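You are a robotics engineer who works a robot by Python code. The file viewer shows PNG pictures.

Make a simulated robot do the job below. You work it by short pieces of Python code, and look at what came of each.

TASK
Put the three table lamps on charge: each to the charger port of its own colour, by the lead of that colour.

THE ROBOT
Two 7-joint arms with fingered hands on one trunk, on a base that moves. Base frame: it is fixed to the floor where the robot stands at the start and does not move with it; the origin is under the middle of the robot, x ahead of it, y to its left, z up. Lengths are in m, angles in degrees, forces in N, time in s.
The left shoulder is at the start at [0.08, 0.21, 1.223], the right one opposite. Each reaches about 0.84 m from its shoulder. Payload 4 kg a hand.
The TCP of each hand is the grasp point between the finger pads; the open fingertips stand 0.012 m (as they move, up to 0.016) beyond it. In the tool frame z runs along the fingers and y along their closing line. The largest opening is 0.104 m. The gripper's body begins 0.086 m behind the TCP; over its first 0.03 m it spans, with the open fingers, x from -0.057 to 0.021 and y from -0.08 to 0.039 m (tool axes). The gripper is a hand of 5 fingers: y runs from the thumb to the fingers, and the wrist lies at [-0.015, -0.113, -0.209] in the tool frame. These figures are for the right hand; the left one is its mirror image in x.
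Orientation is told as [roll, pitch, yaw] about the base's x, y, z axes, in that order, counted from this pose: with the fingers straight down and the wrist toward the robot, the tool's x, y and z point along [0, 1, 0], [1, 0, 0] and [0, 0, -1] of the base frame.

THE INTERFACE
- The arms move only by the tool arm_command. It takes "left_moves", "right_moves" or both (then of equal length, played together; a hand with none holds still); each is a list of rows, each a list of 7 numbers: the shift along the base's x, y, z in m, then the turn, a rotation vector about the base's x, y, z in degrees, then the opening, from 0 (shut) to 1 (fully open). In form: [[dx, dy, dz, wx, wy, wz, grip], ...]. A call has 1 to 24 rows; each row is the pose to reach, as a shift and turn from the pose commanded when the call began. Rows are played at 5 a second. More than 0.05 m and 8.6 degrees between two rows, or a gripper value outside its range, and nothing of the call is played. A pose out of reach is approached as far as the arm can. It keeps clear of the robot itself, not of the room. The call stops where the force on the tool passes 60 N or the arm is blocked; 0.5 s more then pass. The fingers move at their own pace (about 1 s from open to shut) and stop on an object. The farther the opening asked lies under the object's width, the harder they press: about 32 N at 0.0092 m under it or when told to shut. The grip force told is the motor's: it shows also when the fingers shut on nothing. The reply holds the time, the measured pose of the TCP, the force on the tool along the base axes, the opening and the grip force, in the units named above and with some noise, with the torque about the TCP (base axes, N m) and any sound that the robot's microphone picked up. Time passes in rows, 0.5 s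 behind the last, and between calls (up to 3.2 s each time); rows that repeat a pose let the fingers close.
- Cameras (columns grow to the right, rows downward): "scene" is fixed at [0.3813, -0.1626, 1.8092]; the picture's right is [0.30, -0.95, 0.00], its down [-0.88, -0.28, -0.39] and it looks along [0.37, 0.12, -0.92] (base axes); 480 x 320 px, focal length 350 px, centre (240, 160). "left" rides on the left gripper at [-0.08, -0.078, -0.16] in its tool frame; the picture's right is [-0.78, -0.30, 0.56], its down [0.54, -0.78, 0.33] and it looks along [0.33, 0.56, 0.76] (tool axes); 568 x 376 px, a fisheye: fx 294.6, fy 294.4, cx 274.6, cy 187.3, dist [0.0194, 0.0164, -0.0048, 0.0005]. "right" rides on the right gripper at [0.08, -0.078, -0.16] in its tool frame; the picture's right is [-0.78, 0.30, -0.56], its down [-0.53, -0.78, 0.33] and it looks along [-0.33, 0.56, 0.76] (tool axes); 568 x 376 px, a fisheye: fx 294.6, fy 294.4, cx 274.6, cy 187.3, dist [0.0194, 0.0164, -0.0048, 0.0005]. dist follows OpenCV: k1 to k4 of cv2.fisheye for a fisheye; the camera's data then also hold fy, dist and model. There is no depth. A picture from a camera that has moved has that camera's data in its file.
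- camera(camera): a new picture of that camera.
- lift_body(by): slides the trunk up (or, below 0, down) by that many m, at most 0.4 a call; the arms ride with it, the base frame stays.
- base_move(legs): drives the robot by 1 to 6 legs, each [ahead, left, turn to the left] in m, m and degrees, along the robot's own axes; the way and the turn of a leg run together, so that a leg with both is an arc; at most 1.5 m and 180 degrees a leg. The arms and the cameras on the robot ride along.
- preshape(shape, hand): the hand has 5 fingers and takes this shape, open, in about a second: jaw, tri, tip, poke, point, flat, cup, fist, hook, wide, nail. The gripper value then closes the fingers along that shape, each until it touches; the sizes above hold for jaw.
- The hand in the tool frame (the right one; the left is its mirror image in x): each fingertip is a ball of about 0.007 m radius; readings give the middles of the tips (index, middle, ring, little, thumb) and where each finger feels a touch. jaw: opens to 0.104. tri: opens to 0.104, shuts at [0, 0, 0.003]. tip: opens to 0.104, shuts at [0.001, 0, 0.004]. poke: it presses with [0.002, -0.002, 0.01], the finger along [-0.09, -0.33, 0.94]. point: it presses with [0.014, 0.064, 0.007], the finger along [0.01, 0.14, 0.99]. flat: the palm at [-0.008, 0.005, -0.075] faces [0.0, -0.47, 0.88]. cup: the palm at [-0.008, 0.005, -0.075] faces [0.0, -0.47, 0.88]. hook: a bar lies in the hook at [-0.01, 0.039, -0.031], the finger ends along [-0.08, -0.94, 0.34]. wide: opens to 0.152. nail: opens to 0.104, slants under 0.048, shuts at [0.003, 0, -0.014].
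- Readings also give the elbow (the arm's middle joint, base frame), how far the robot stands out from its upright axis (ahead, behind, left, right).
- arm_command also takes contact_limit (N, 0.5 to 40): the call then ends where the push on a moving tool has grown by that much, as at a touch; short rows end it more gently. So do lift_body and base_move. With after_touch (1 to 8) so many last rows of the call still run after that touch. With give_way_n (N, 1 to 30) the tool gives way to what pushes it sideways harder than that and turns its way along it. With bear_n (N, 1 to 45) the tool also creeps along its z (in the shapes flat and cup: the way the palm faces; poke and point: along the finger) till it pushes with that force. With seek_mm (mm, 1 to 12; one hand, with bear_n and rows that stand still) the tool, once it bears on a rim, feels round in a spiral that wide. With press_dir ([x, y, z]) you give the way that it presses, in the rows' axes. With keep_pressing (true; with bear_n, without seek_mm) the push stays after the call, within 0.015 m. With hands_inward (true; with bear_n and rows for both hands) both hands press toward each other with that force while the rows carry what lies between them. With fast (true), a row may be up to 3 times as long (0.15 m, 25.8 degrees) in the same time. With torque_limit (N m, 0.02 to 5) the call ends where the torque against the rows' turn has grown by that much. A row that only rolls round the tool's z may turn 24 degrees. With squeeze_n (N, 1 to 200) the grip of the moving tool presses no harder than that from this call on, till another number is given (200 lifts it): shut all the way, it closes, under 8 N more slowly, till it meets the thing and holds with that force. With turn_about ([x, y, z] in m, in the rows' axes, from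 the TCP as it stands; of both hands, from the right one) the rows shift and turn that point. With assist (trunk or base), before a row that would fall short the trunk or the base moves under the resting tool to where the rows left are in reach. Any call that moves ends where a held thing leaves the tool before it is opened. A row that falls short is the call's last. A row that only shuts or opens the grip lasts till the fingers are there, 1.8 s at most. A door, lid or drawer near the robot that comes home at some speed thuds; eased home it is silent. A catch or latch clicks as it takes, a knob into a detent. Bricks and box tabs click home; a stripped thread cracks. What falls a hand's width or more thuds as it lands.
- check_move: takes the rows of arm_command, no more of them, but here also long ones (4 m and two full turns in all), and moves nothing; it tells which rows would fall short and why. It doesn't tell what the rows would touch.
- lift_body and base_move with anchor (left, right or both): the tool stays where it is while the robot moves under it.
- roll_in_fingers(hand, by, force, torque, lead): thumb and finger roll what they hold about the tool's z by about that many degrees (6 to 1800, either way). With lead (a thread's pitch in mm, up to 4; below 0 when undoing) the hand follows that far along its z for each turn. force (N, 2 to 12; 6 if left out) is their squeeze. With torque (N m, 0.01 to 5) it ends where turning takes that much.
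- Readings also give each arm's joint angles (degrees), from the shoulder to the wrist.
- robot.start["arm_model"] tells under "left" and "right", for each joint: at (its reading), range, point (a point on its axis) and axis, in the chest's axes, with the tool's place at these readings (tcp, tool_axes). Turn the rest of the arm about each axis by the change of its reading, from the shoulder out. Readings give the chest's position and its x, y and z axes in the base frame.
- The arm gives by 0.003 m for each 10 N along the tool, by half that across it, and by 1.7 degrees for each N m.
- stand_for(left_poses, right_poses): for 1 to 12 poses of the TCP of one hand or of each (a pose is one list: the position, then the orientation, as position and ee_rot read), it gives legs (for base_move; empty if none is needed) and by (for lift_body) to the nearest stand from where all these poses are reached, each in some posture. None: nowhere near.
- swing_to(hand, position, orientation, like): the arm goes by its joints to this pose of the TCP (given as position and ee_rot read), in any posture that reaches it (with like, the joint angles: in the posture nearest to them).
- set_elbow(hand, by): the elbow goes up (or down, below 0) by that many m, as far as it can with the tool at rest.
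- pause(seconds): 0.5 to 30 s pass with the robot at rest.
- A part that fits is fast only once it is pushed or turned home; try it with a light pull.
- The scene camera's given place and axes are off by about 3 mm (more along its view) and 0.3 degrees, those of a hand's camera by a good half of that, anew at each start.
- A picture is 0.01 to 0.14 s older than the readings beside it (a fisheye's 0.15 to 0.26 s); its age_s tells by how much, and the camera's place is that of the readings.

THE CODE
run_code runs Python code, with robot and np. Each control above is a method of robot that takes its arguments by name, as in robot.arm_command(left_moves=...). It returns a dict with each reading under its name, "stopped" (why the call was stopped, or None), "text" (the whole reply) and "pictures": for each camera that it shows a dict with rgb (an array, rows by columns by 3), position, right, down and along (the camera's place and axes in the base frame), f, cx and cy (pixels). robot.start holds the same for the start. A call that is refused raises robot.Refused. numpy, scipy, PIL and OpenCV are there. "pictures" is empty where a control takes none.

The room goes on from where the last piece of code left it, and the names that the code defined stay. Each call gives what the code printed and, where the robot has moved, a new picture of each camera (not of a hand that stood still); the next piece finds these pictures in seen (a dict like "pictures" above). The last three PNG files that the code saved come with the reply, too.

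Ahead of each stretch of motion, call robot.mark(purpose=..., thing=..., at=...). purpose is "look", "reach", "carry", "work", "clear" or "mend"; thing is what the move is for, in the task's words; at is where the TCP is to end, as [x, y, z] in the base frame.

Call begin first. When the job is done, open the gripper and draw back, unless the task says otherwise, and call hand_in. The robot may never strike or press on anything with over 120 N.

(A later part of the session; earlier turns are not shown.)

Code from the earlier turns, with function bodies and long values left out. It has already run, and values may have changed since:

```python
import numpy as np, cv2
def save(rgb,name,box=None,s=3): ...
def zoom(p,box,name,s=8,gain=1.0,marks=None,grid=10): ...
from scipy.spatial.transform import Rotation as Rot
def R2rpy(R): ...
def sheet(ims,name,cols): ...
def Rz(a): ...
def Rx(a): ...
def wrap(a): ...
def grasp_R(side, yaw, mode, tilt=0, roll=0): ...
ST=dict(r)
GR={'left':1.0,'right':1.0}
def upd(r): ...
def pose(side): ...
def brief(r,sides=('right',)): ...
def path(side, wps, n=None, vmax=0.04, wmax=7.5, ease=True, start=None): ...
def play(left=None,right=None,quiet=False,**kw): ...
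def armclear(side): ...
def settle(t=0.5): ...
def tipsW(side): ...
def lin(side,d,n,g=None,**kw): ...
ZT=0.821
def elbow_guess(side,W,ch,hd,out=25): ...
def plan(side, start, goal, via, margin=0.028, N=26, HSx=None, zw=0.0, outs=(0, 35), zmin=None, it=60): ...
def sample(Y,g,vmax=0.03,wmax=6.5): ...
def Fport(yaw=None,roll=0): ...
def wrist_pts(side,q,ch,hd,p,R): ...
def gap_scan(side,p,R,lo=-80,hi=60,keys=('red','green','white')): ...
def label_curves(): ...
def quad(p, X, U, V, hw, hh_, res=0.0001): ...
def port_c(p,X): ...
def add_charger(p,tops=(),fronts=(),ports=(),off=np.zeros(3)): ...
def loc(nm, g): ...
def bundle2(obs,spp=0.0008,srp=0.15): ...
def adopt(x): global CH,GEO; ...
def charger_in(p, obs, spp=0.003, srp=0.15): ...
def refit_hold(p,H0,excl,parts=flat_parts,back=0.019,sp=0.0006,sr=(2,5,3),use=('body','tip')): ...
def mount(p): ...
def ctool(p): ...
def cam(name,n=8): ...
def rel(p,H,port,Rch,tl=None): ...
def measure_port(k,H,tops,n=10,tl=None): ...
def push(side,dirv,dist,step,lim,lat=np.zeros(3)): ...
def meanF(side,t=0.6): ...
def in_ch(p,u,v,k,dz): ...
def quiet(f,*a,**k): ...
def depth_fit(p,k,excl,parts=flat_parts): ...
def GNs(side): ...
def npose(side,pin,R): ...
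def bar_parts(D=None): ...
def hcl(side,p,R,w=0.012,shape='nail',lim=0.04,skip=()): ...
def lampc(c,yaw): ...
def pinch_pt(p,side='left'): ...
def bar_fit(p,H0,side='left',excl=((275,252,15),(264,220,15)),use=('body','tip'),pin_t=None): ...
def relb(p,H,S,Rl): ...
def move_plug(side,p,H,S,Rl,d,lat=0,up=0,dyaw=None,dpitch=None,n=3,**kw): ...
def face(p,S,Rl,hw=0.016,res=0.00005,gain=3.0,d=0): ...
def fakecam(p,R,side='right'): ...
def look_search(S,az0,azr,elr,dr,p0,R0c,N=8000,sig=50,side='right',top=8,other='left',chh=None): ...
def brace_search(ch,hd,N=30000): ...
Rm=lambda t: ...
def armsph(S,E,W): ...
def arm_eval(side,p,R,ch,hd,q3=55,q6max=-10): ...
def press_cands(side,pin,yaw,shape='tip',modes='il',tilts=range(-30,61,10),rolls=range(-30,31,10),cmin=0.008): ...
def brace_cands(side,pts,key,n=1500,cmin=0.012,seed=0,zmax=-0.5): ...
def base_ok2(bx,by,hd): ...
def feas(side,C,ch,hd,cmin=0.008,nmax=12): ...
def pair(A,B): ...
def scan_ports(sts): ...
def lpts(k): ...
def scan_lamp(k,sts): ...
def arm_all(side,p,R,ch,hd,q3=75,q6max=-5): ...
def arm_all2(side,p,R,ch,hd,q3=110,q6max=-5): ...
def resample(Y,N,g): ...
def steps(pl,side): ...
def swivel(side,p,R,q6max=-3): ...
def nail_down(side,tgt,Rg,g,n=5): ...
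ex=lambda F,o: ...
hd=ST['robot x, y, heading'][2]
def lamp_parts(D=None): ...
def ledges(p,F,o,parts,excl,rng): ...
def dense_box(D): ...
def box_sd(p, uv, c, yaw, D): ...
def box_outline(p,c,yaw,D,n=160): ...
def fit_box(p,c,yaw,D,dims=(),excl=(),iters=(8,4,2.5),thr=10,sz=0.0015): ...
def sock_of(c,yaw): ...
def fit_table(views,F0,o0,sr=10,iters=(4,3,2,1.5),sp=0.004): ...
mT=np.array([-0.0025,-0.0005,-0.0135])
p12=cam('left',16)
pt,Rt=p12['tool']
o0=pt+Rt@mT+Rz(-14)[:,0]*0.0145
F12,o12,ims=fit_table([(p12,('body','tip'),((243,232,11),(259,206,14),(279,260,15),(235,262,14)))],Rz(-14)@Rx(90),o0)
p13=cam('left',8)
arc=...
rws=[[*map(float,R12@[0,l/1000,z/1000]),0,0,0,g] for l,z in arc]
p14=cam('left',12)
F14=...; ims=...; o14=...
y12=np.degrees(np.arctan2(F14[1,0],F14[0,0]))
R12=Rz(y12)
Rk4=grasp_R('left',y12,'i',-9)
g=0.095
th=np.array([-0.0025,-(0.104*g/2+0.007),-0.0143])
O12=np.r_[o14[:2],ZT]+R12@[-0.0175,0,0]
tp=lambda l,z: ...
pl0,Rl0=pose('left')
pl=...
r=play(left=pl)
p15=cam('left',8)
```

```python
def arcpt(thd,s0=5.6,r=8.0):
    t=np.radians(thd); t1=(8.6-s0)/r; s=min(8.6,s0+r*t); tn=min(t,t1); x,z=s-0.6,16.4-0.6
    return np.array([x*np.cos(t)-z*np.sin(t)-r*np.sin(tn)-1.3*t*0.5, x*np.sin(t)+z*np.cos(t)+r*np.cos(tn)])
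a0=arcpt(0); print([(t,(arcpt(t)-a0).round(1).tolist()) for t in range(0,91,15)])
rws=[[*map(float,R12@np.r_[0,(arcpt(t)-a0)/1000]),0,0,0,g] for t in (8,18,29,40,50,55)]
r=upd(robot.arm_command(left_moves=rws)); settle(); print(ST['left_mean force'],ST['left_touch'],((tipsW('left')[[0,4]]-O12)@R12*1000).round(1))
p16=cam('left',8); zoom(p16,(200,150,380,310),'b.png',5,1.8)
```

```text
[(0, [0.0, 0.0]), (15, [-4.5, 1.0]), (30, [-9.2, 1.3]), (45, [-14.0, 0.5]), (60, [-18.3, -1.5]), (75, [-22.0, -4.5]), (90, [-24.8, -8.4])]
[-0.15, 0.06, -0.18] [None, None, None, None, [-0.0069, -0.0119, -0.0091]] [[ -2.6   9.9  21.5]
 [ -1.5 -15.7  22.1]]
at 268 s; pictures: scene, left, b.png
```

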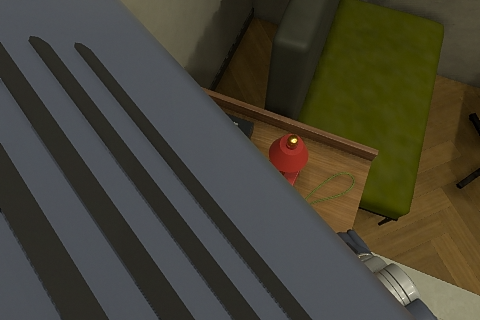

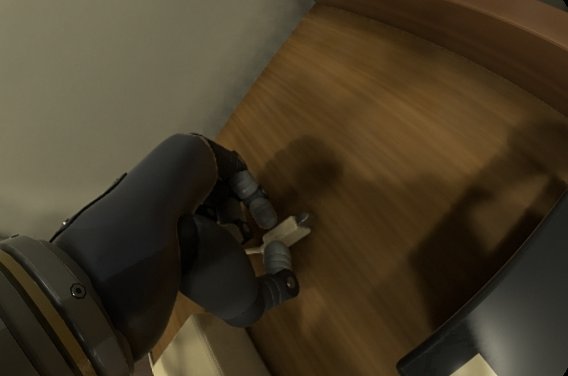

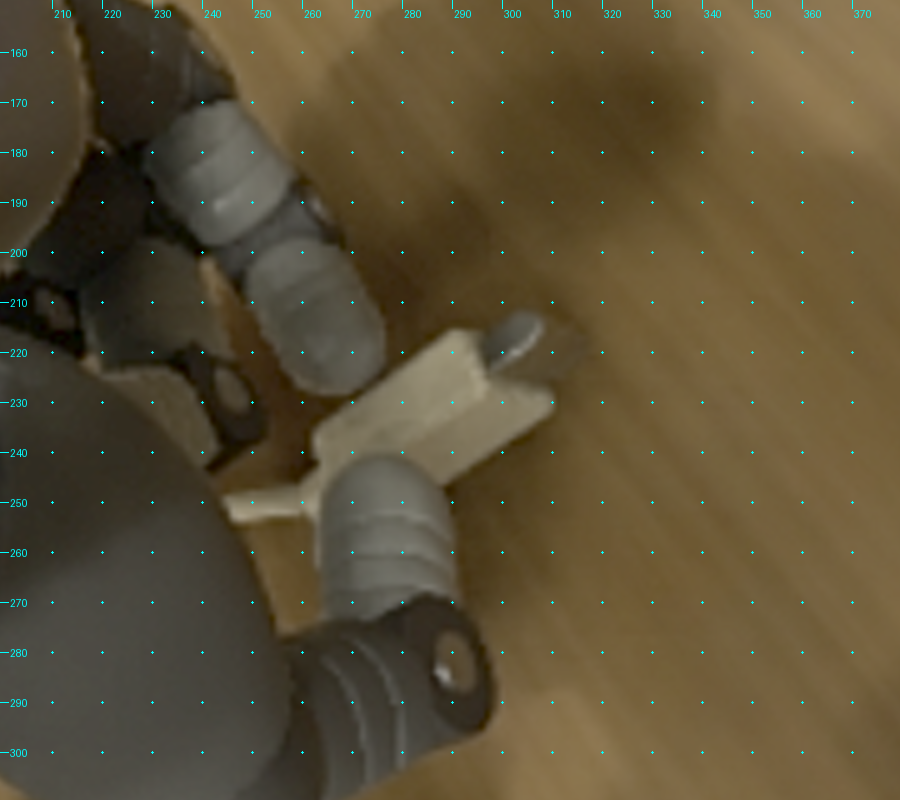

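```python
p16=cam('left',20)
F15,o15,im1=fit_table([(p15,('body','tip'),((273,252,16),(274,275,18),(264,212,14)))],F14,o14)
F16,o16,im2=fit_table([(p16,('body','tip'),((243,232,11),(263,214,15),(276,255,16)))],F14,o14+R12@[0,-0.005,0])
print(((o15-o14)@R12*1000).round(1),((o16-o14)@R12*1000).round(1))
pt,Rt=p16['tool']; print(((pt+Rt@[-0.0069,-0.0119,-0.0091]-O12)@R12*1000).round(1), ST['left_width'])
sheet(im1+im2,'a.png',2); save(p16['rgb']*1.6,'l.png',s=2) if False else zoom(p16,(100,150,400,376),'l.png',4,2.0)
```

```text
d [ 1.1  0.1  0.2 -0.9 -0.4  0.4] sd [0.4 0.5 0.9 1.2 0.9 1.3] {}
[0.8147 0.2575 0.8297] yaw,pitch,roll [-18.6  -0.6  87.1]
d [-0.5  1.4  0.4 25.4 -0.1 -0.6] sd [0.4 0.5 0.7 1.  1.  1.8] {}
[0.8115 0.254  0.8299] yaw,pitch,roll [-18.3   0.3 113.5]
[1.  0.5 0.2] [-0.9 -3.8  0.4]
[  1.7 -14.   15.5] 0.0115
at 268 s; pictures: a.png, l.png
```

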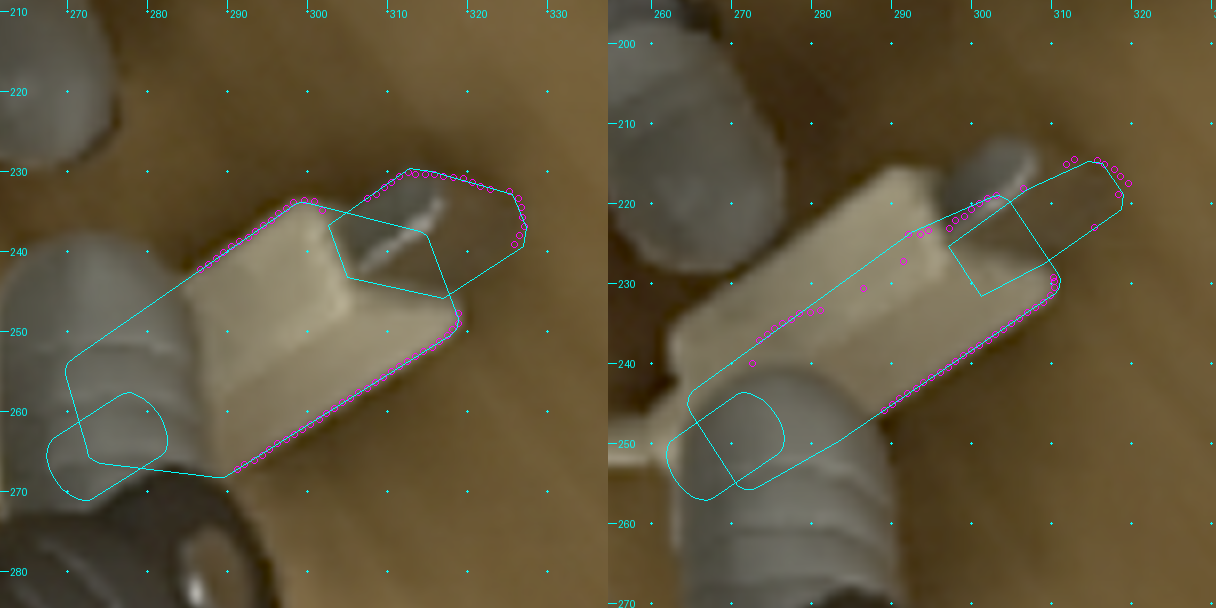

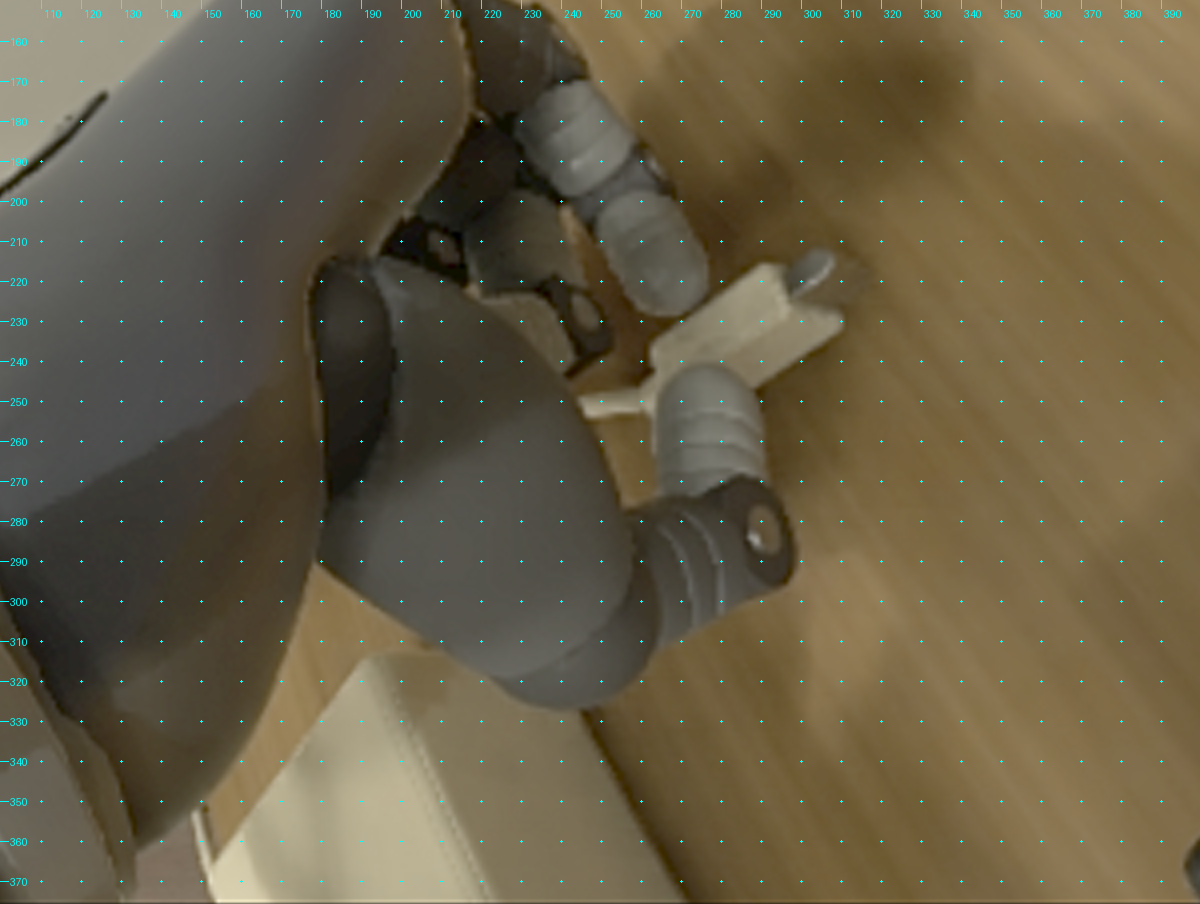

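```python
F16,o16,im2=fit_table([(p16,('body','tip'),((243,232,11),(263,214,15),(276,255,16)))],F14,o14+R12@[0,0.001,0],sr=4,iters=(3,2,1.5)); im2[0].save('a.png'); print(((o16-o14)@R12*1000).round(1))
y12=np.degrees(np.arctan2(F16[1,0],F16[0,0])); R12=Rz(y12); Rk4=grasp_R('left',y12,'i',-9)
g=0.075; th=np.array([-0.0035,-(0.104*g/2+0.007),-0.0143]); O12=np.r_[o16[:2],ZT]+R12@[-0.0175,0,0]
tp=lambda l,z:O12+R12@[0,l,z]-Rk4@th
pl0,Rl0=pose('left'); print(pl0-p16['tool'][0],((pl0+Rl0@th-O12)@R12*1000).round(1))
if abs(((o16-o14)@R12)[1])<0.004:
    pl=path('left',[(pl0+[0,0,0.005],Rk4,0.095),(tp(0.001,0.027),Rk4,g),(tp(0.0022,0.0245),Rk4,g),(tp(0.0022,0.0222),Rk4,g)],vmax=0.01)
    r=play(left=pl); print(((tipsW('left')[[0,4]]-O12)@R12*1000).round(1))
```

```text
d [-2.1 -1.5  0.1 -0.4 -1.3 -0.8] sd [0.3 0.5 0.6 1.  0.8 1.1] {}
[0.8118 0.2568 0.8296] yaw,pitch,roll [-19.6   0.5  87.7]
[-1.5 -1.   0.1]
[-0.0007  0.      0.    ] [  0.3 -12.5  21.2]
stopped: None t 268.8
  left [0.7958, 0.2742, 0.8294] [9.0, 0.1, 70.2] F [-0.6, 0.2, 2.3] T [-0.02, -0.02, -0.01] w 0.009 gf 0.1 
   q [47.2, 14.7, -6.1, 46.9, -42.4, -52.1, 74.5] E [0.5114, 0.0833, 1.1622]
  # left_touch: [-, -, -, -, [-0.0062, -0.0094, -0.0094]]
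  # left joints allow a turn about the tool's z of: [120.0, -40.0]
[[ 1.9 22.3 21.5]
 [ 1.2 -0.3 23.4]]
at 269 s; pictures: scene, left, a.png
```

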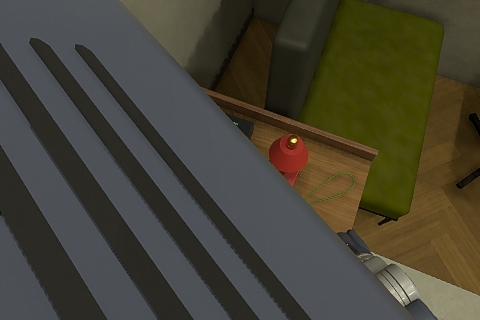

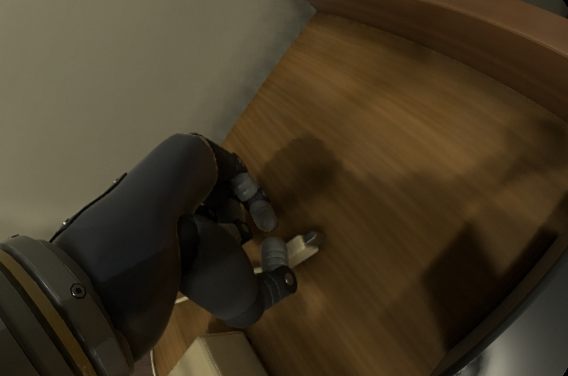

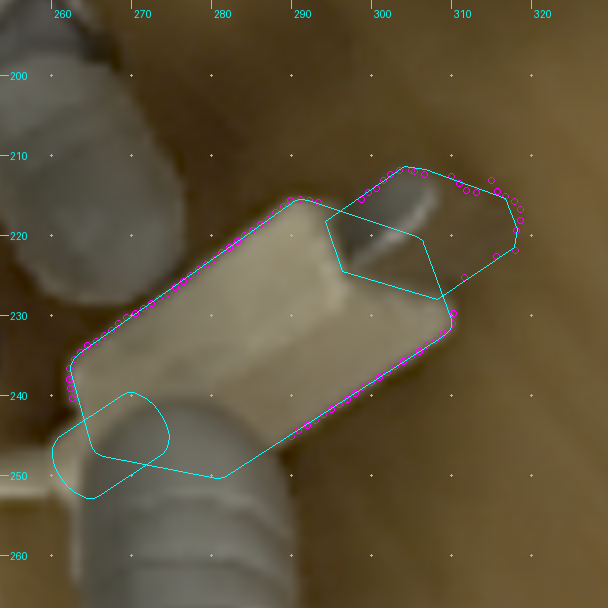

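```python
arc=[(-4.5,0.3),(-10,0),(-15,-1.6),(-19,-4.3),(-21.3,-7.2),(-22,-9)]
rws=[[*map(float,R12@[0,l/1000,z/1000]),0,0,0,g] for l,z in arc]
r=upd(robot.arm_command(left_moves=rws)); brief(r,('left',)); print(((tipsW('left')[[0,4]]-O12)@R12*1000).round(1))
p17=cam('left',8); zoom(p17,(200,150,380,310),'b.png',5,1.8)
```

```text
stopped: None t 270.5
  left [0.7895, 0.2544, 0.8223] [8.7, -0.2, 70.2] F [0.3, 2.1, 6.1] T [-0.01, -0.03, 0.03] w 0.0118 gf 4.1 
   q [44.7, 12.7, -7.0, 47.8, -43.4, -53.1, 78.4] E [0.5053, 0.0766, 1.1616]
  # left_touch: [[-0.0069, 0.0072, -0.0082], -, -, -, [-0.0018, -0.0093, -0.0101]]
  # left joints allow a turn about the tool's z of: [30.0, -40.0]
[[  3.7   2.9  14.1]
 [  1.  -25.2  15. ]]
at 271 s; pictures: scene, left, b.png
```

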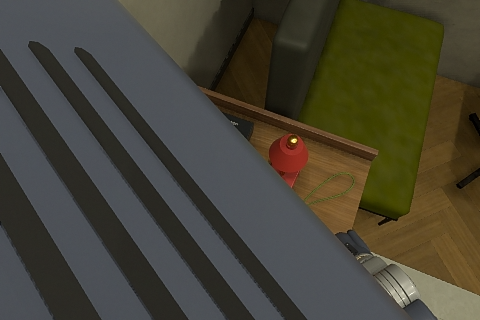

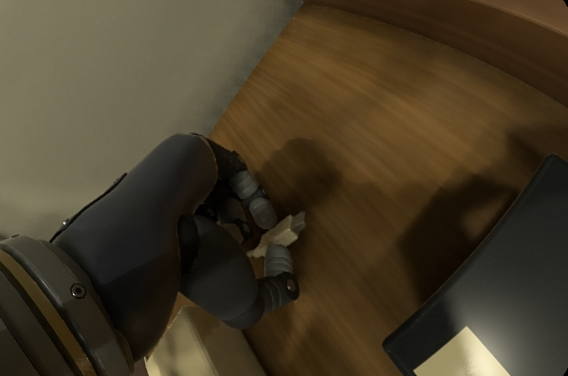

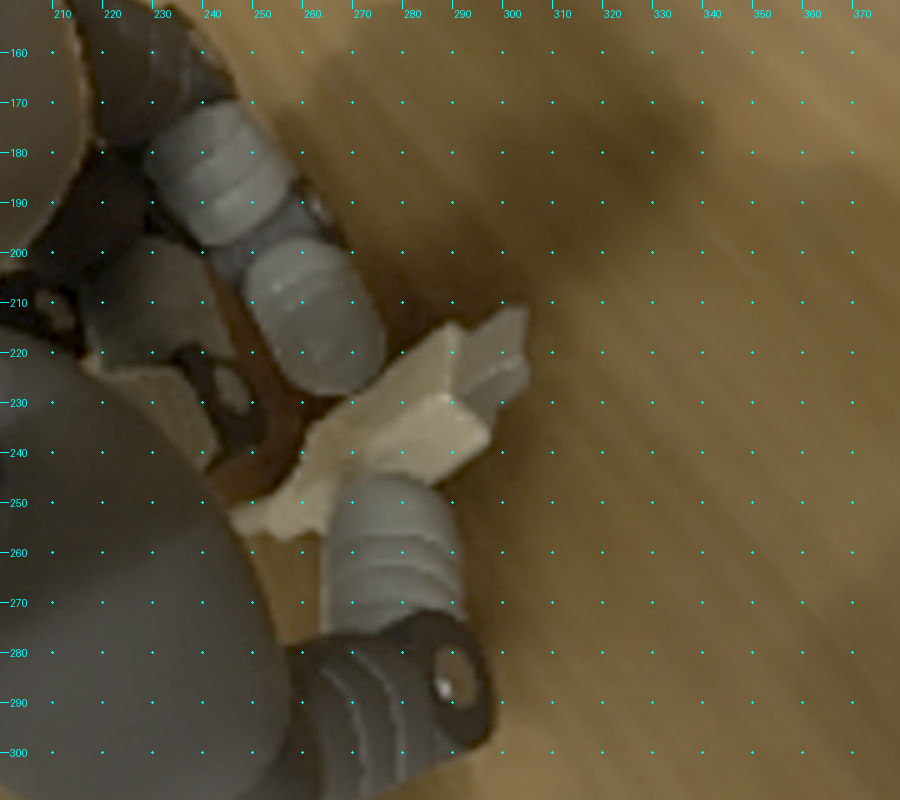

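```python
p17=cam('left',24); best=None
for ro in (135,150,165):
    o0=o16+R12@[0,-0.010,-0.001]
    F17,o17,im=fit_table([(p17,('body','tip'),((263,214,15),(277,257,16),(252,254,9)))],R12@Rx(ro),o0,sr=12,iters=(4,3,2,1.5))
    best=(best or [])+im
sheet(best,'a.png',3); pt,Rt=p17['tool']; print(((o17-O12)@R12*1000).round(1))
for t in ST['left_touch']:
    if t: print(((pt+Rt@t-O12)@R12*1000).round(1))
```

```text
d [-1.7 -0.3  0.4 10.4  0.3 -0.3] sd [0.4 0.5 0.7 1.2 0.5 1.3] {}
[0.8068 0.2471 0.829 ] yaw,pitch,roll [-19.2   0.  145.4]
d [-1.7 -0.3  0.3 -4.3  0.3 -0.4] sd [0.4 0.6 0.8 1.2 0.6 1.3] {}
[0.8067 0.2471 0.8289] yaw,pitch,roll [-19.1   0.  145.7]
d [ -1.8  -0.2   0.2 -19.    0.3  -0.6] sd [0.4 0.6 0.8 1.2 0.7 1.3] {}
[0.8066 0.2472 0.8288] yaw,pitch,roll [-18.9  -0.  146. ]
[ 15.8 -10.8   7.8]
[ 4.7 -3.6  8.4]
[ -0.1 -20.1  10.9]
at 271 s; pictures: a.png
```

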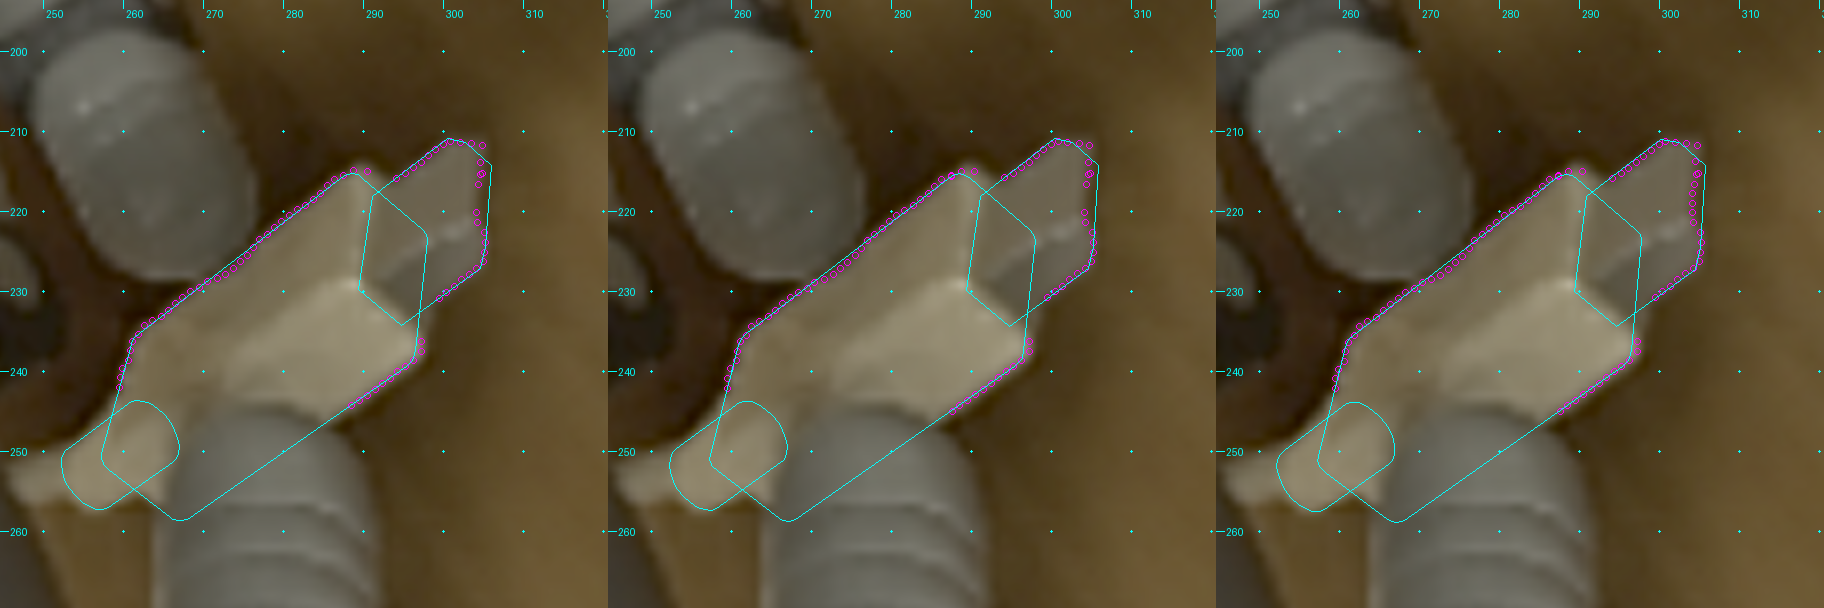

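```python
g=0.10
rws=[[*map(float,R12@[0,l/1000,z/1000]),0,0,0,gg] for l,z,gg in ((-0.8,-1.2,0.075),(-1.6,-2.2,0.105),(-2.0,-2.6,0.105))]
r=upd(robot.arm_command(left_moves=rws)); GR['left']=0.105; brief(r,('left',)); print(((tipsW('left')[[0,4]]-O12)@R12*1000).round(1))
p18=cam('left',16)
F18,o18,im=fit_table([(p18,('body','tip'),((263,212,15),(277,259,16),(252,254,9)))],R12@Rx(158),o17+R12@[0,-0.002,-0.001],sr=15,iters=(4,3,2,1.5))
sheet([zoom(p18,(220,170,340,290),None,5,1.8)]+im,'b.png',2)
pt,Rt=p18['tool']; print(((o18-O12)@R12*1000).round(1))
for t in ST['left_touch']:
    if t: print(((pt+Rt@t-O12)@R12*1000).round(1))
```

```text
stopped: None t 271.5
  left [0.7895, 0.2536, 0.822] [8.7, -0.4, 70.2] F [-0.2, 4.1, 8.4] T [-0.02, -0.08, 0.0] w 0.0129 gf 3.9 
   q [44.6, 12.6, -7.1, 47.6, -43.6, -53.1, 79.0] E [0.5017, 0.0753, 1.1635]
  # left_touch: [[-0.0065, 0.0083, -0.0085], -, -, -, [-0.0016, -0.0082, -0.01]]
  # left joints allow a turn about the tool's z of: [30.0, -40.0]
[[  2.5   0.8  15.4]
 [  1.9 -25.   15.5]]
d [  1.9   3.1   1.3 -15.2   0.6  -0.4] sd [0.4 0.7 0.9 1.1 0.7 1.4] {}
[0.8078 0.2484 0.8291] yaw,pitch,roll [-18.9  -0.3 142.8]
[16.6 -9.3  8.1]
[ 5.4 -1.4  7.5]
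[  0.8 -17.9   9.6]
at 271 s; pictures: scene, b.png
```

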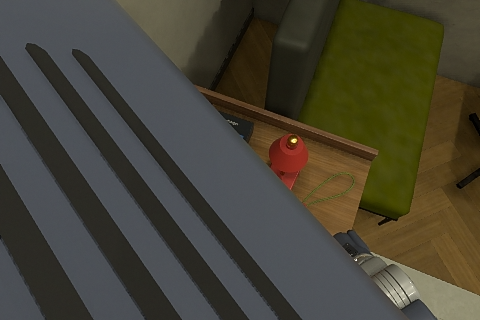

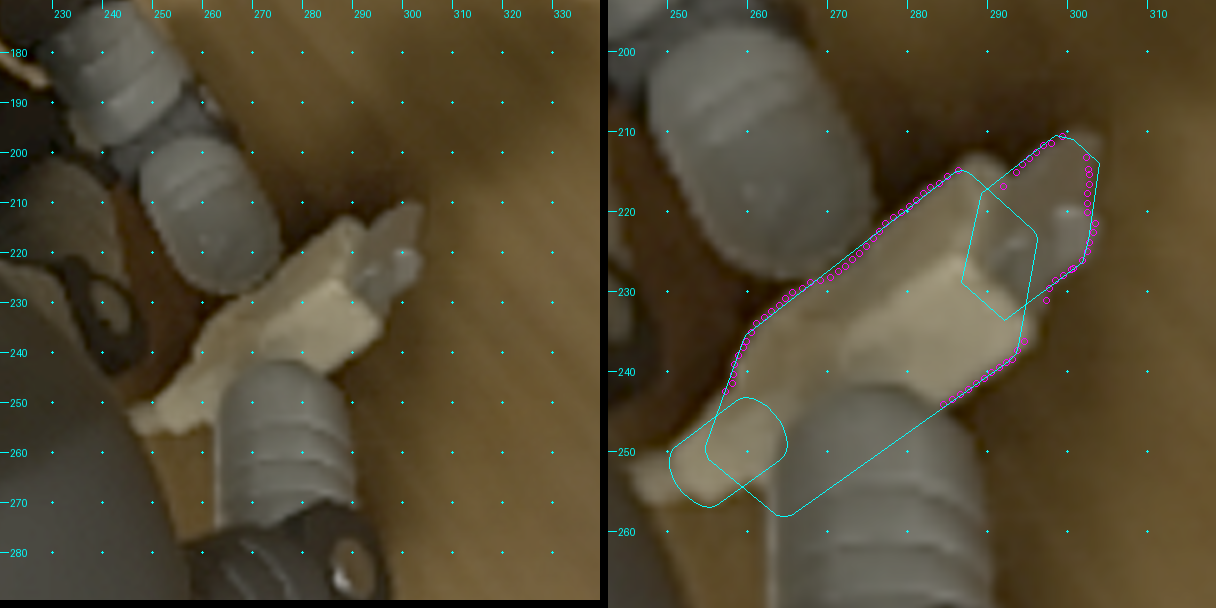

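```python
rv=R12[:,0]*2.0
rws=[[*map(float,R12@[0,l/1000,z/1000]),*map(float,rv*k),gg] for l,z,k,gg in ((0.5,0.3,0.5,0.14),(1.0,0,1,0.158),(1.0,-0.8,1,0.158))]
r=upd(robot.arm_command(left_moves=rws)); GR['left']=0.158; brief(r,('left',)); print(((tipsW('left')[[0,4]]-O12)@R12*1000).round(1)); armclear('left')
p19=cam('left',16)
F19,o19,im=fit_table([(p19,('body','tip'),((263,210,15),(277,260,16),(252,254,9)))],R12@Rx(155),o18+R12@[0,-0.001,-0.001],sr=20,iters=(5,3,2,1.5))
sheet([zoom(p19,(220,170,340,290),None,5,1.8)]+im,'b.png',2)
pt,Rt=p19['tool']; print(((o19-O12)@R12*1000).round(1))
for t in r.get('left_touch',[]):
    if t: print(((pt+Rt@t-O12)@R12*1000).round(1))
```

```text
stopped: None t 274.5
  left [0.7888, 0.253, 0.8166] [9.1, -2.1, 70.3] F [0.0, -0.1, -0.4] T [0.02, 0.03, 0.02] w 0.0161 gf 0.0 
   q [43.9, 12.8, -7.7, 45.7, -46.3, -52.7, 82.7] E [0.5041, 0.0759, 1.1632]
  # left joints allow a turn about the tool's z of: [30.0, -40.0]
[[  2.1   3.6   9.4]
 [  1.3 -28.9  10.2]]
left arm {'white': 28, 'green': 11}
left hand {'white': 16, 'white_base': 26, 'green': 39, 'charger': 42, 'table': -15}
d [-0.8  1.5 -0.3  6.5 -1.4 -0.8] sd [0.5 0.8 0.8 4.1 1.  1.3] {}
[0.8067 0.2489 0.8278] yaw,pitch,roll [-19.3   1.6 161.5]
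[15.3 -9.1  6.8]
at 275 s; pictures: scene, left, b.png
```

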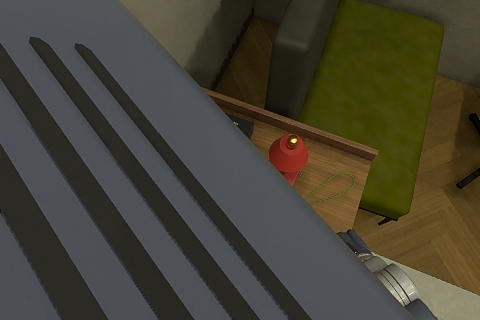

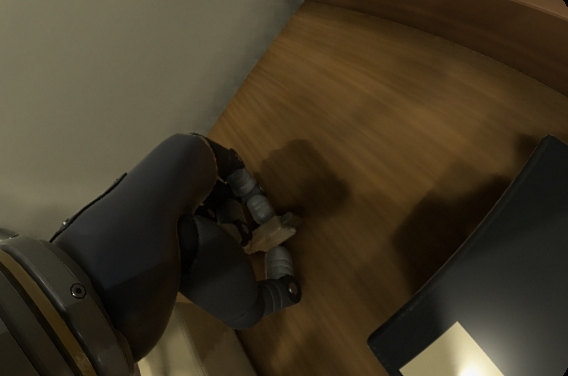

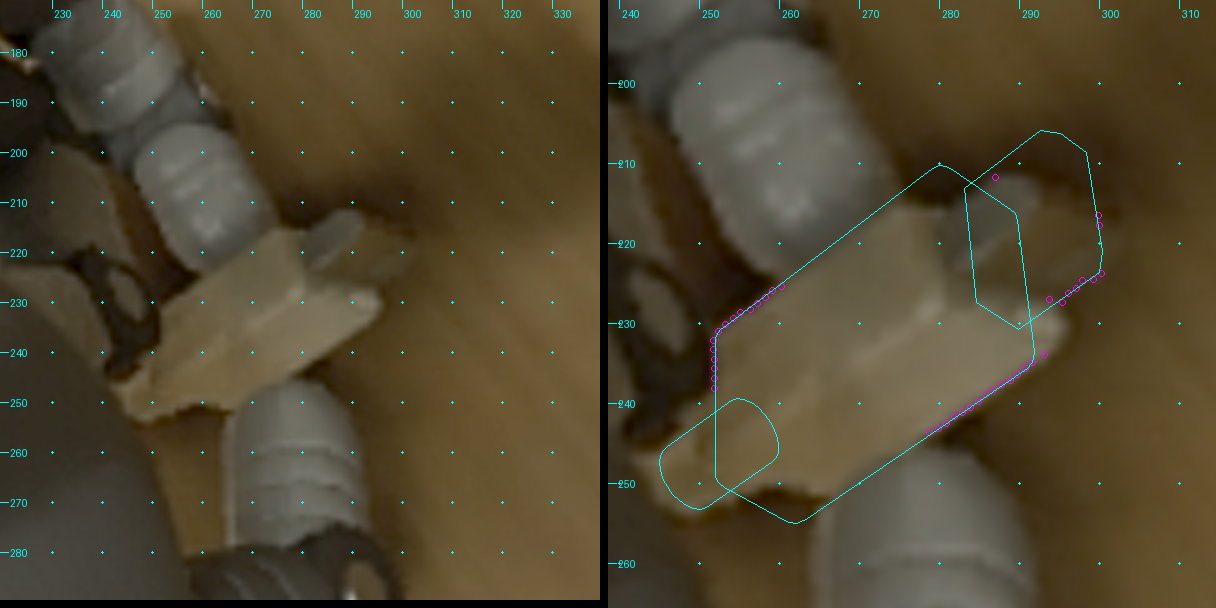

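```python
settle(); p20=cam('left',20)
F20,o20,im=fit_table([(p20,('body','tip'),((262,208,15),(277,260,16),(243,232,10),(240,262,12)))],R12@Rx(90),np.r_[o19[:2],ZT+0.0082]+R12@[0,-0.001,0],sr=5,iters=(4,3,2,1.5)); im[0].save('a.png'); print(((o20-O12)@R12*1000).round(1))
```

```text
d [-1.  -0.6  0.1 -1.8 -2.2 -0. ] sd [0.4 0.6 0.7 1.3 0.7 1.1] {}
[0.8053 0.2474 0.8293] yaw,pitch,roll [-21.8   0.   88.2]
[ 14.5 -11.1   8.3]
at 275 s; pictures: scene, a.png
```

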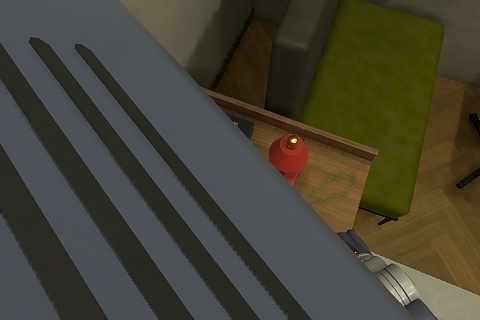

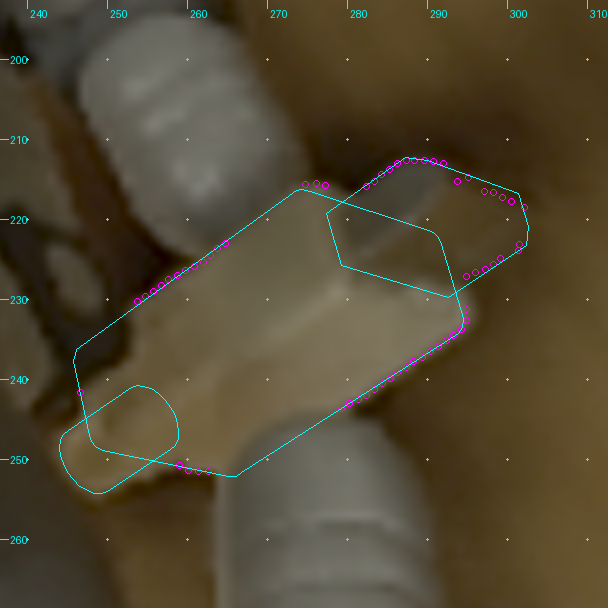

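```python
y12=np.degrees(np.arctan2(F20[1,0],F20[0,0])); R12=Rz(y12); Rk4=grasp_R('left',y12,'i',-7)
nl=np.array([-0.0063,0.002,-0.009]); O12=np.r_[o20[:2],ZT]+R12@[-0.0145,0,0]
tp=lambda l,z:O12+R12@[0,l,z]-Rk4@nl
pl0,Rl0=pose('left'); print(pl0-p20['tool'][0],((pl0+Rl0@nl-O12)@R12*1000).round(1), hcl('left',tp(0.022,0.009),Rk4,0.016))
robot.mark(purpose='mend',thing='white lead, charger plug: tip it flat',at=[float(x) for x in tp(0.02,0.009)])
pl=[(pl0+[0,0,0.008],Rl0,0.16),(tp(-0.001,0.0195),Rk4,0.16),(tp(-0.002,0.0205),Rk4,0.06),(tp(-0.002,0.0205),Rk4,0.0),(tp(-0.002,0.0185),Rk4,0.0),(tp(-0.002,0.015),Rk4,0.0)]
r=play(left=pl,squeeze_n=2); settle(); print(ST['left_mean force'],ST['left_touch'])
p21=cam('left',10); pt,Rt=p21['tool']
for t in ST['left_touch']:
    if t: print(((pt+Rt@t-O12)@R12*1000).round(1))
print(((tipsW('left')[[0,4]]-O12)@R12*1000).round(1)); zoom(p21,(220,170,340,290),'b.png',6,1.8)
```

```text
[ 0.0009 -0.0005 -0.    ] [4.7 1.1 3.7] {'white': 0, 'table': 6}
stopped: None t 277.3
  left [0.7827, 0.2537, 0.8311] [6.6, -0.1, 68.3] F [-0.2, 0.6, 3.6] T [0.03, -0.03, 0.01] w 0.0001 gf 2.0 
   q [46.1, 8.7, -6.1, 54.1, -42.0, -50.8, 74.1] E [0.4812, 0.069, 1.1618]
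  # left_touch: [[-0.006, 0.0025, -0.0104], -, -, -, -]
  # left joints allow a turn about the tool's z of: [30.0, -60.0]
[0.09, 0.8, 3.59] [[-0.006, 0.0025, -0.0104], None, None, None, None]
[-0.8  0.4 18.5]
[[ -3.2   0.5  23.2]
 [ -4.2 -10.6  24.7]]
at 278 s; pictures: scene, left, b.png
```

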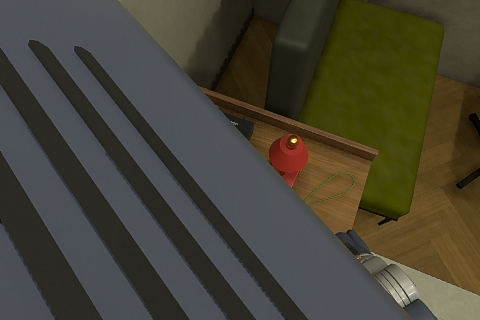

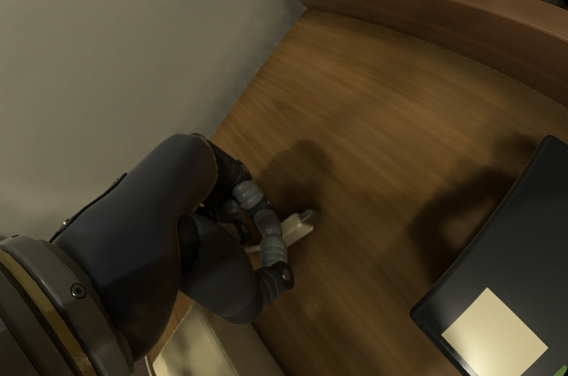

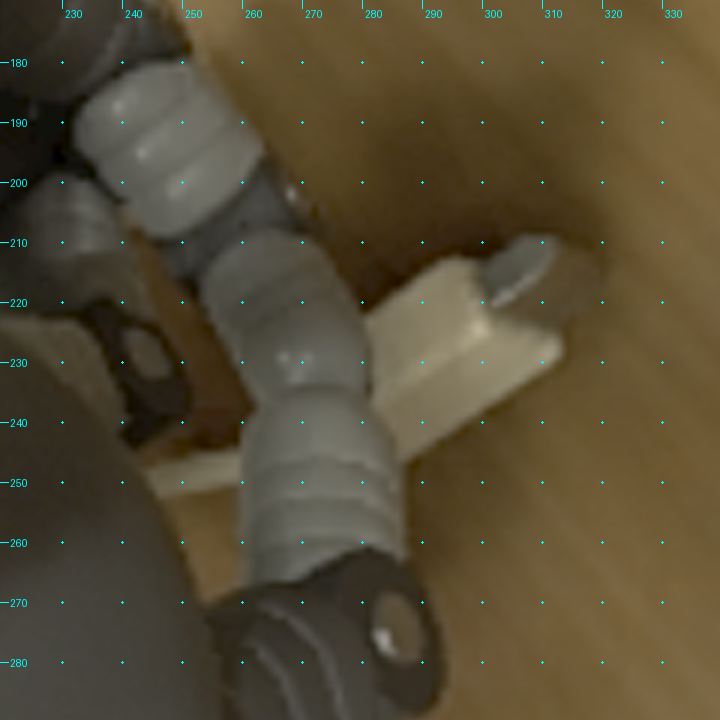

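```python
pl0,Rl0=pose('left'); nW=Rl0@nl
arc=[(4.3,0.6),(9.3,0.5),(14,-0.8),(18,-3.2),(21.5,-6.5),(23.5,-9.5)]
rws=[]; 
for i,(l,z) in enumerate(arc):
    dR=Rot.from_rotvec(R12[:,1]*6.0*(i+1)/6,degrees=True); d=R12@[0,l/1000,z/1000]+nW-dR.apply(nW); rws.append([*map(float,d),*map(float,dR.as_rotvec(degrees=True)),0.0])
pe,Re=pl0+d,dR.as_matrix()@Rl0; print(R2rpy(Re),hcl('left',pe,Re,0.016),hcl('left',pl0,Rl0,0.016))
if R2rpy(Re)[0]>10 and hcl('left',pe,Re,0.016).get('white',99)>8:
    r=upd(robot.arm_command(left_moves=rws)); brief(r,('left',)); armclear('left')
    p22=cam('left',10); pt,Rt=p22['tool']
    for t in r.get('left_touch',[]):
        if t: print(((pt+Rt@t-O12)@R12*1000).round(1))
    print(((tipsW('left')[[0,4]]-O12)@R12*1000).round(1)); zoom(p22,(220,170,340,290),'b.png',6,1.8)
```

```text
[12.6    -0.0067 68.2996] {'white': 14, 'table': 6} {'white': -1, 'white_base': 27, 'table': 15}
stopped: None t 279.7
  left [0.7921, 0.2759, 0.821] [12.6, 0.0, 68.1] F [0.4, 1.3, 6.6] T [-0.05, -0.02, 0.03] w 0.0001 gf 1.9 
   q [46.1, 16.3, -6.1, 43.0, -44.6, -52.5, 74.0] E [0.5223, 0.0839, 1.166]
  # left_touch: [-, -, -, -, [-0.0046, -0.0017, -0.0111]]
  # left joints allow a turn about the tool's z of: [110.0, -30.0]
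left arm {'white': 18, 'green': 30}
left hand {'white': 15, 'white_base': 45, 'table': -10}
[-1.9 19.4 10.5]
[[-2.1 25.7 11.7]
 [-3.3 14.3 16.4]]
at 280 s; pictures: scene, left, b.png
```

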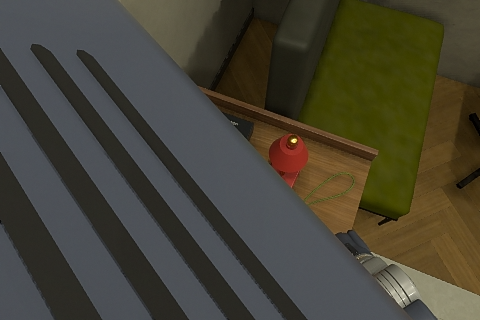

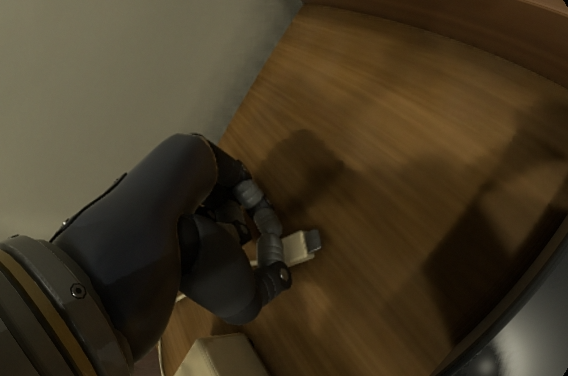

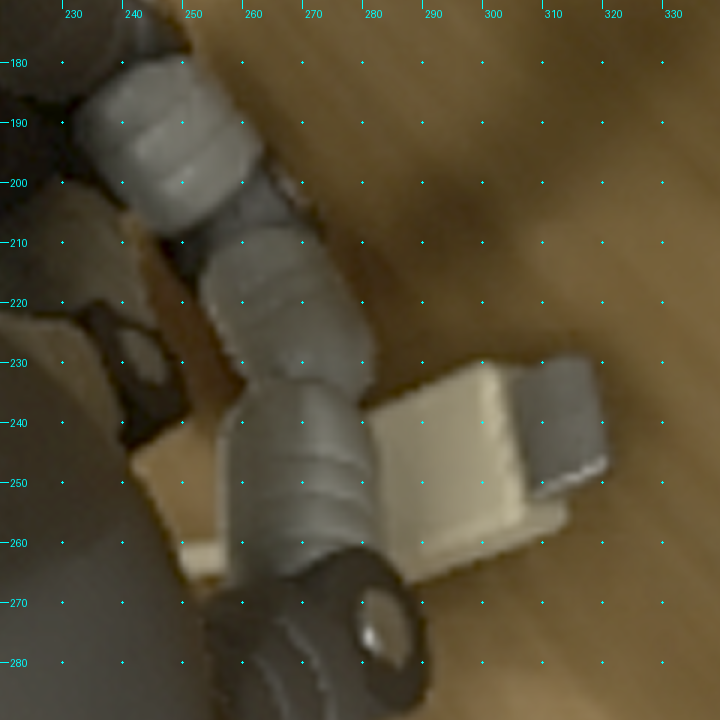

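```python
F22,o22,im=fit_table([(p22,('body','tip'),((270,245,16),(272,268,19),(268,225,15),(255,262,10)))],R12@Rx(0),O12+R12@[0.0145,0.0128,0.0047],sr=8,iters=(5,3,2,1.5))
r=lin('left',[0,0,0.0062],2,g=0.0); settle(); print(ST['left_mean force'],pose('left')[0])
p23=cam('left',16)
F23,o23,im2=fit_table([(p23,('body','tip'),((270,245,16),(272,268,19),(268,225,15),(255,266,10)))],F22,o22,sr=15,iters=(5,3,2,1.5))
sheet(im+im2,'a.png',2)
```

```text
d [ 0.  -1.5  0.6 -3.8 -0.6  5.3] sd [0.7 0.9 1.1 6.2 1.6 1.4] {}
[0.8101 0.2577 0.8263] yaw,pitch,roll [-16.5  -0.4  -3.8]
[-0.28, 0.13, 0.57] [0.7905 0.2762 0.8254]
d [ -2.4  -3.7   0.1  -0.5   1.5 -18.9] sd [0.4 0.6 0.8 2.9 1.7 0.9] {}
[0.8077 0.254  0.8263] yaw,pitch,roll [-35.4  -0.3  -4.2]
at 281 s; pictures: scene, left, a.png
```

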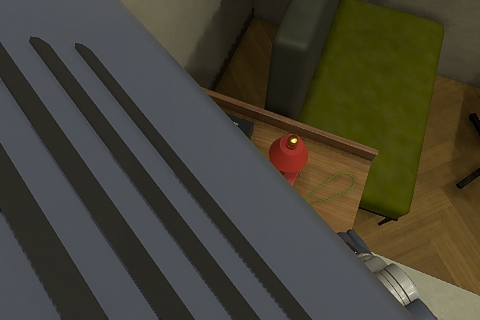

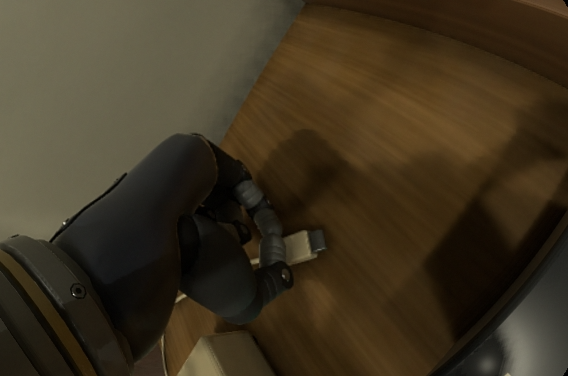

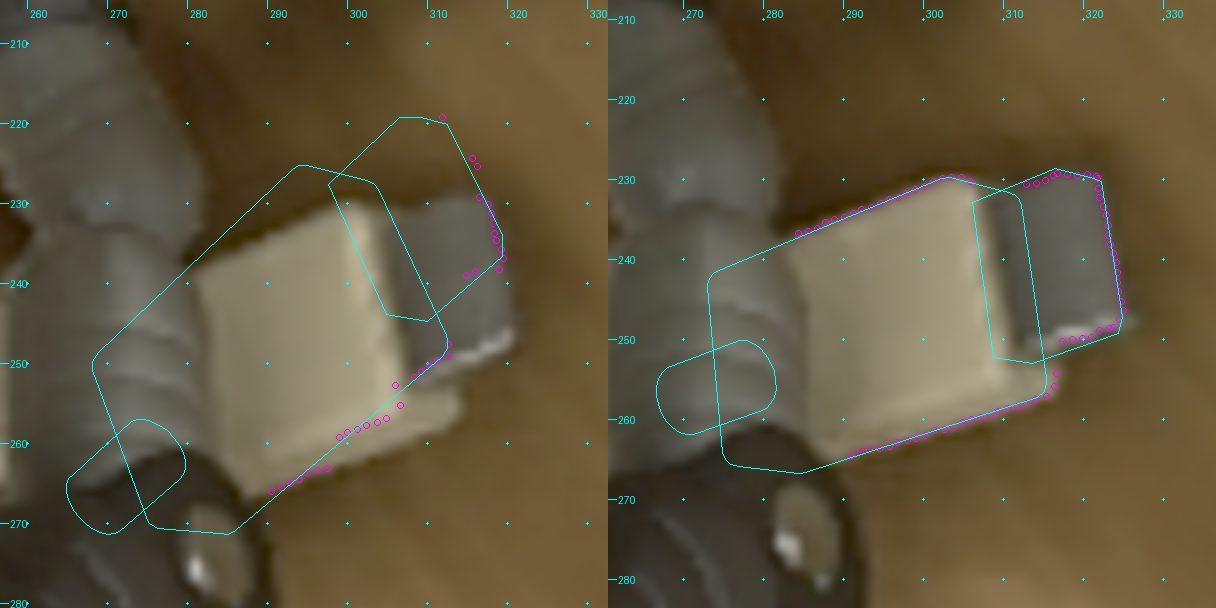

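```python
r=lin('left',[0,0,0.004],1,g=0.0); settle(); print(ST['left_mean force'],pose('left')[0],r.get('left_touch'))
p24=cam('left',16)
F24,o24,im2=fit_table([(p24,('body','tip'),((270,245,16),(272,268,19),(268,225,15),(255,266,10)))],F23,o23,sr=15,iters=(5,3,2,1.5))
sheet([zoom(p24,(220,170,340,290),None,5,1.8)]+im2,'a.png',2)
```

```text
[-0.12, -0.04, 0.36] [0.7904 0.2737 0.8293] None
d [-1.1 -0.1  0.4 13.4  0.5  1.9] sd [0.3 0.5 0.8 2.4 1.7 0.7] {}
[0.8066 0.2539 0.8267] yaw,pitch,roll [-33.5   0.2   9.2]
at 283 s; pictures: scene, left, a.png
```

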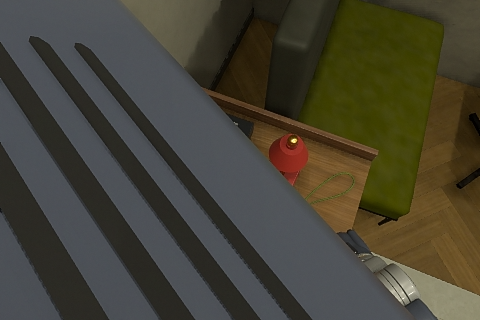

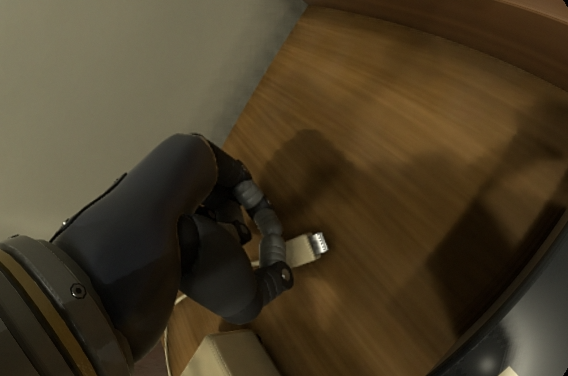

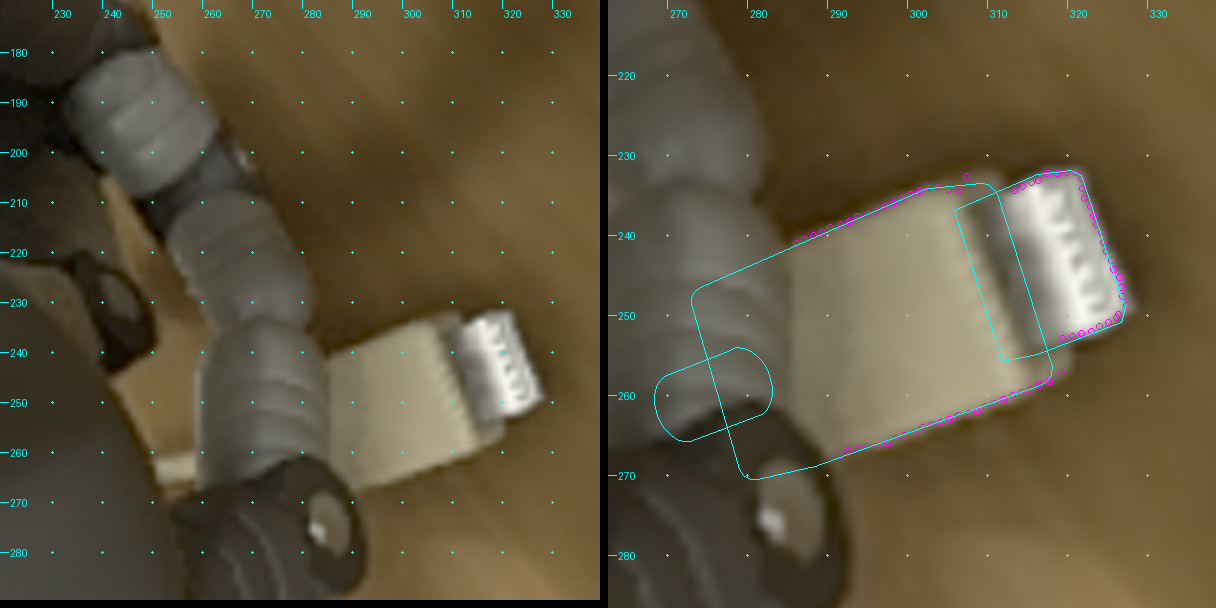

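```python
Rp_=Rz(-34); nm=np.array([-0.0055,0.0004,-0.0105]); oF=np.r_[(o23[:2]+o24[:2])/2,ZT]
for yy,tt in ((-22,-12.6),(-27,-13),(-30,-14),(-34,-14)):
    R=grasp_R('left',yy,'i',tt); p=oF+Rp_@[-0.0155,0,0.009]-R@nm; print(yy,tt,hcl('left',p,R,0.016,skip=('table',)),arm_all2('left',p,R,np.array(ST['chest position']),hd)[:1])
pt,Rt=p24['tool']; print(((pt+Rt@nm-oF)@Rp_*1000).round(1), pose('left')[0]-pt)
```

```text
-22 -12.6 {'white': 14, 'white_base': 35} (16,)
-27 -13 {'white': 8, 'white_base': 38} (17,)
-30 -14 {'white': 6} (17,)
-34 -14 {'white': 0} (13,)
[-17.3  11.4  16.9] [-0.0015 -0.0018  0.0004]
at 283 s; pictures: none, as the robot has not moved
```

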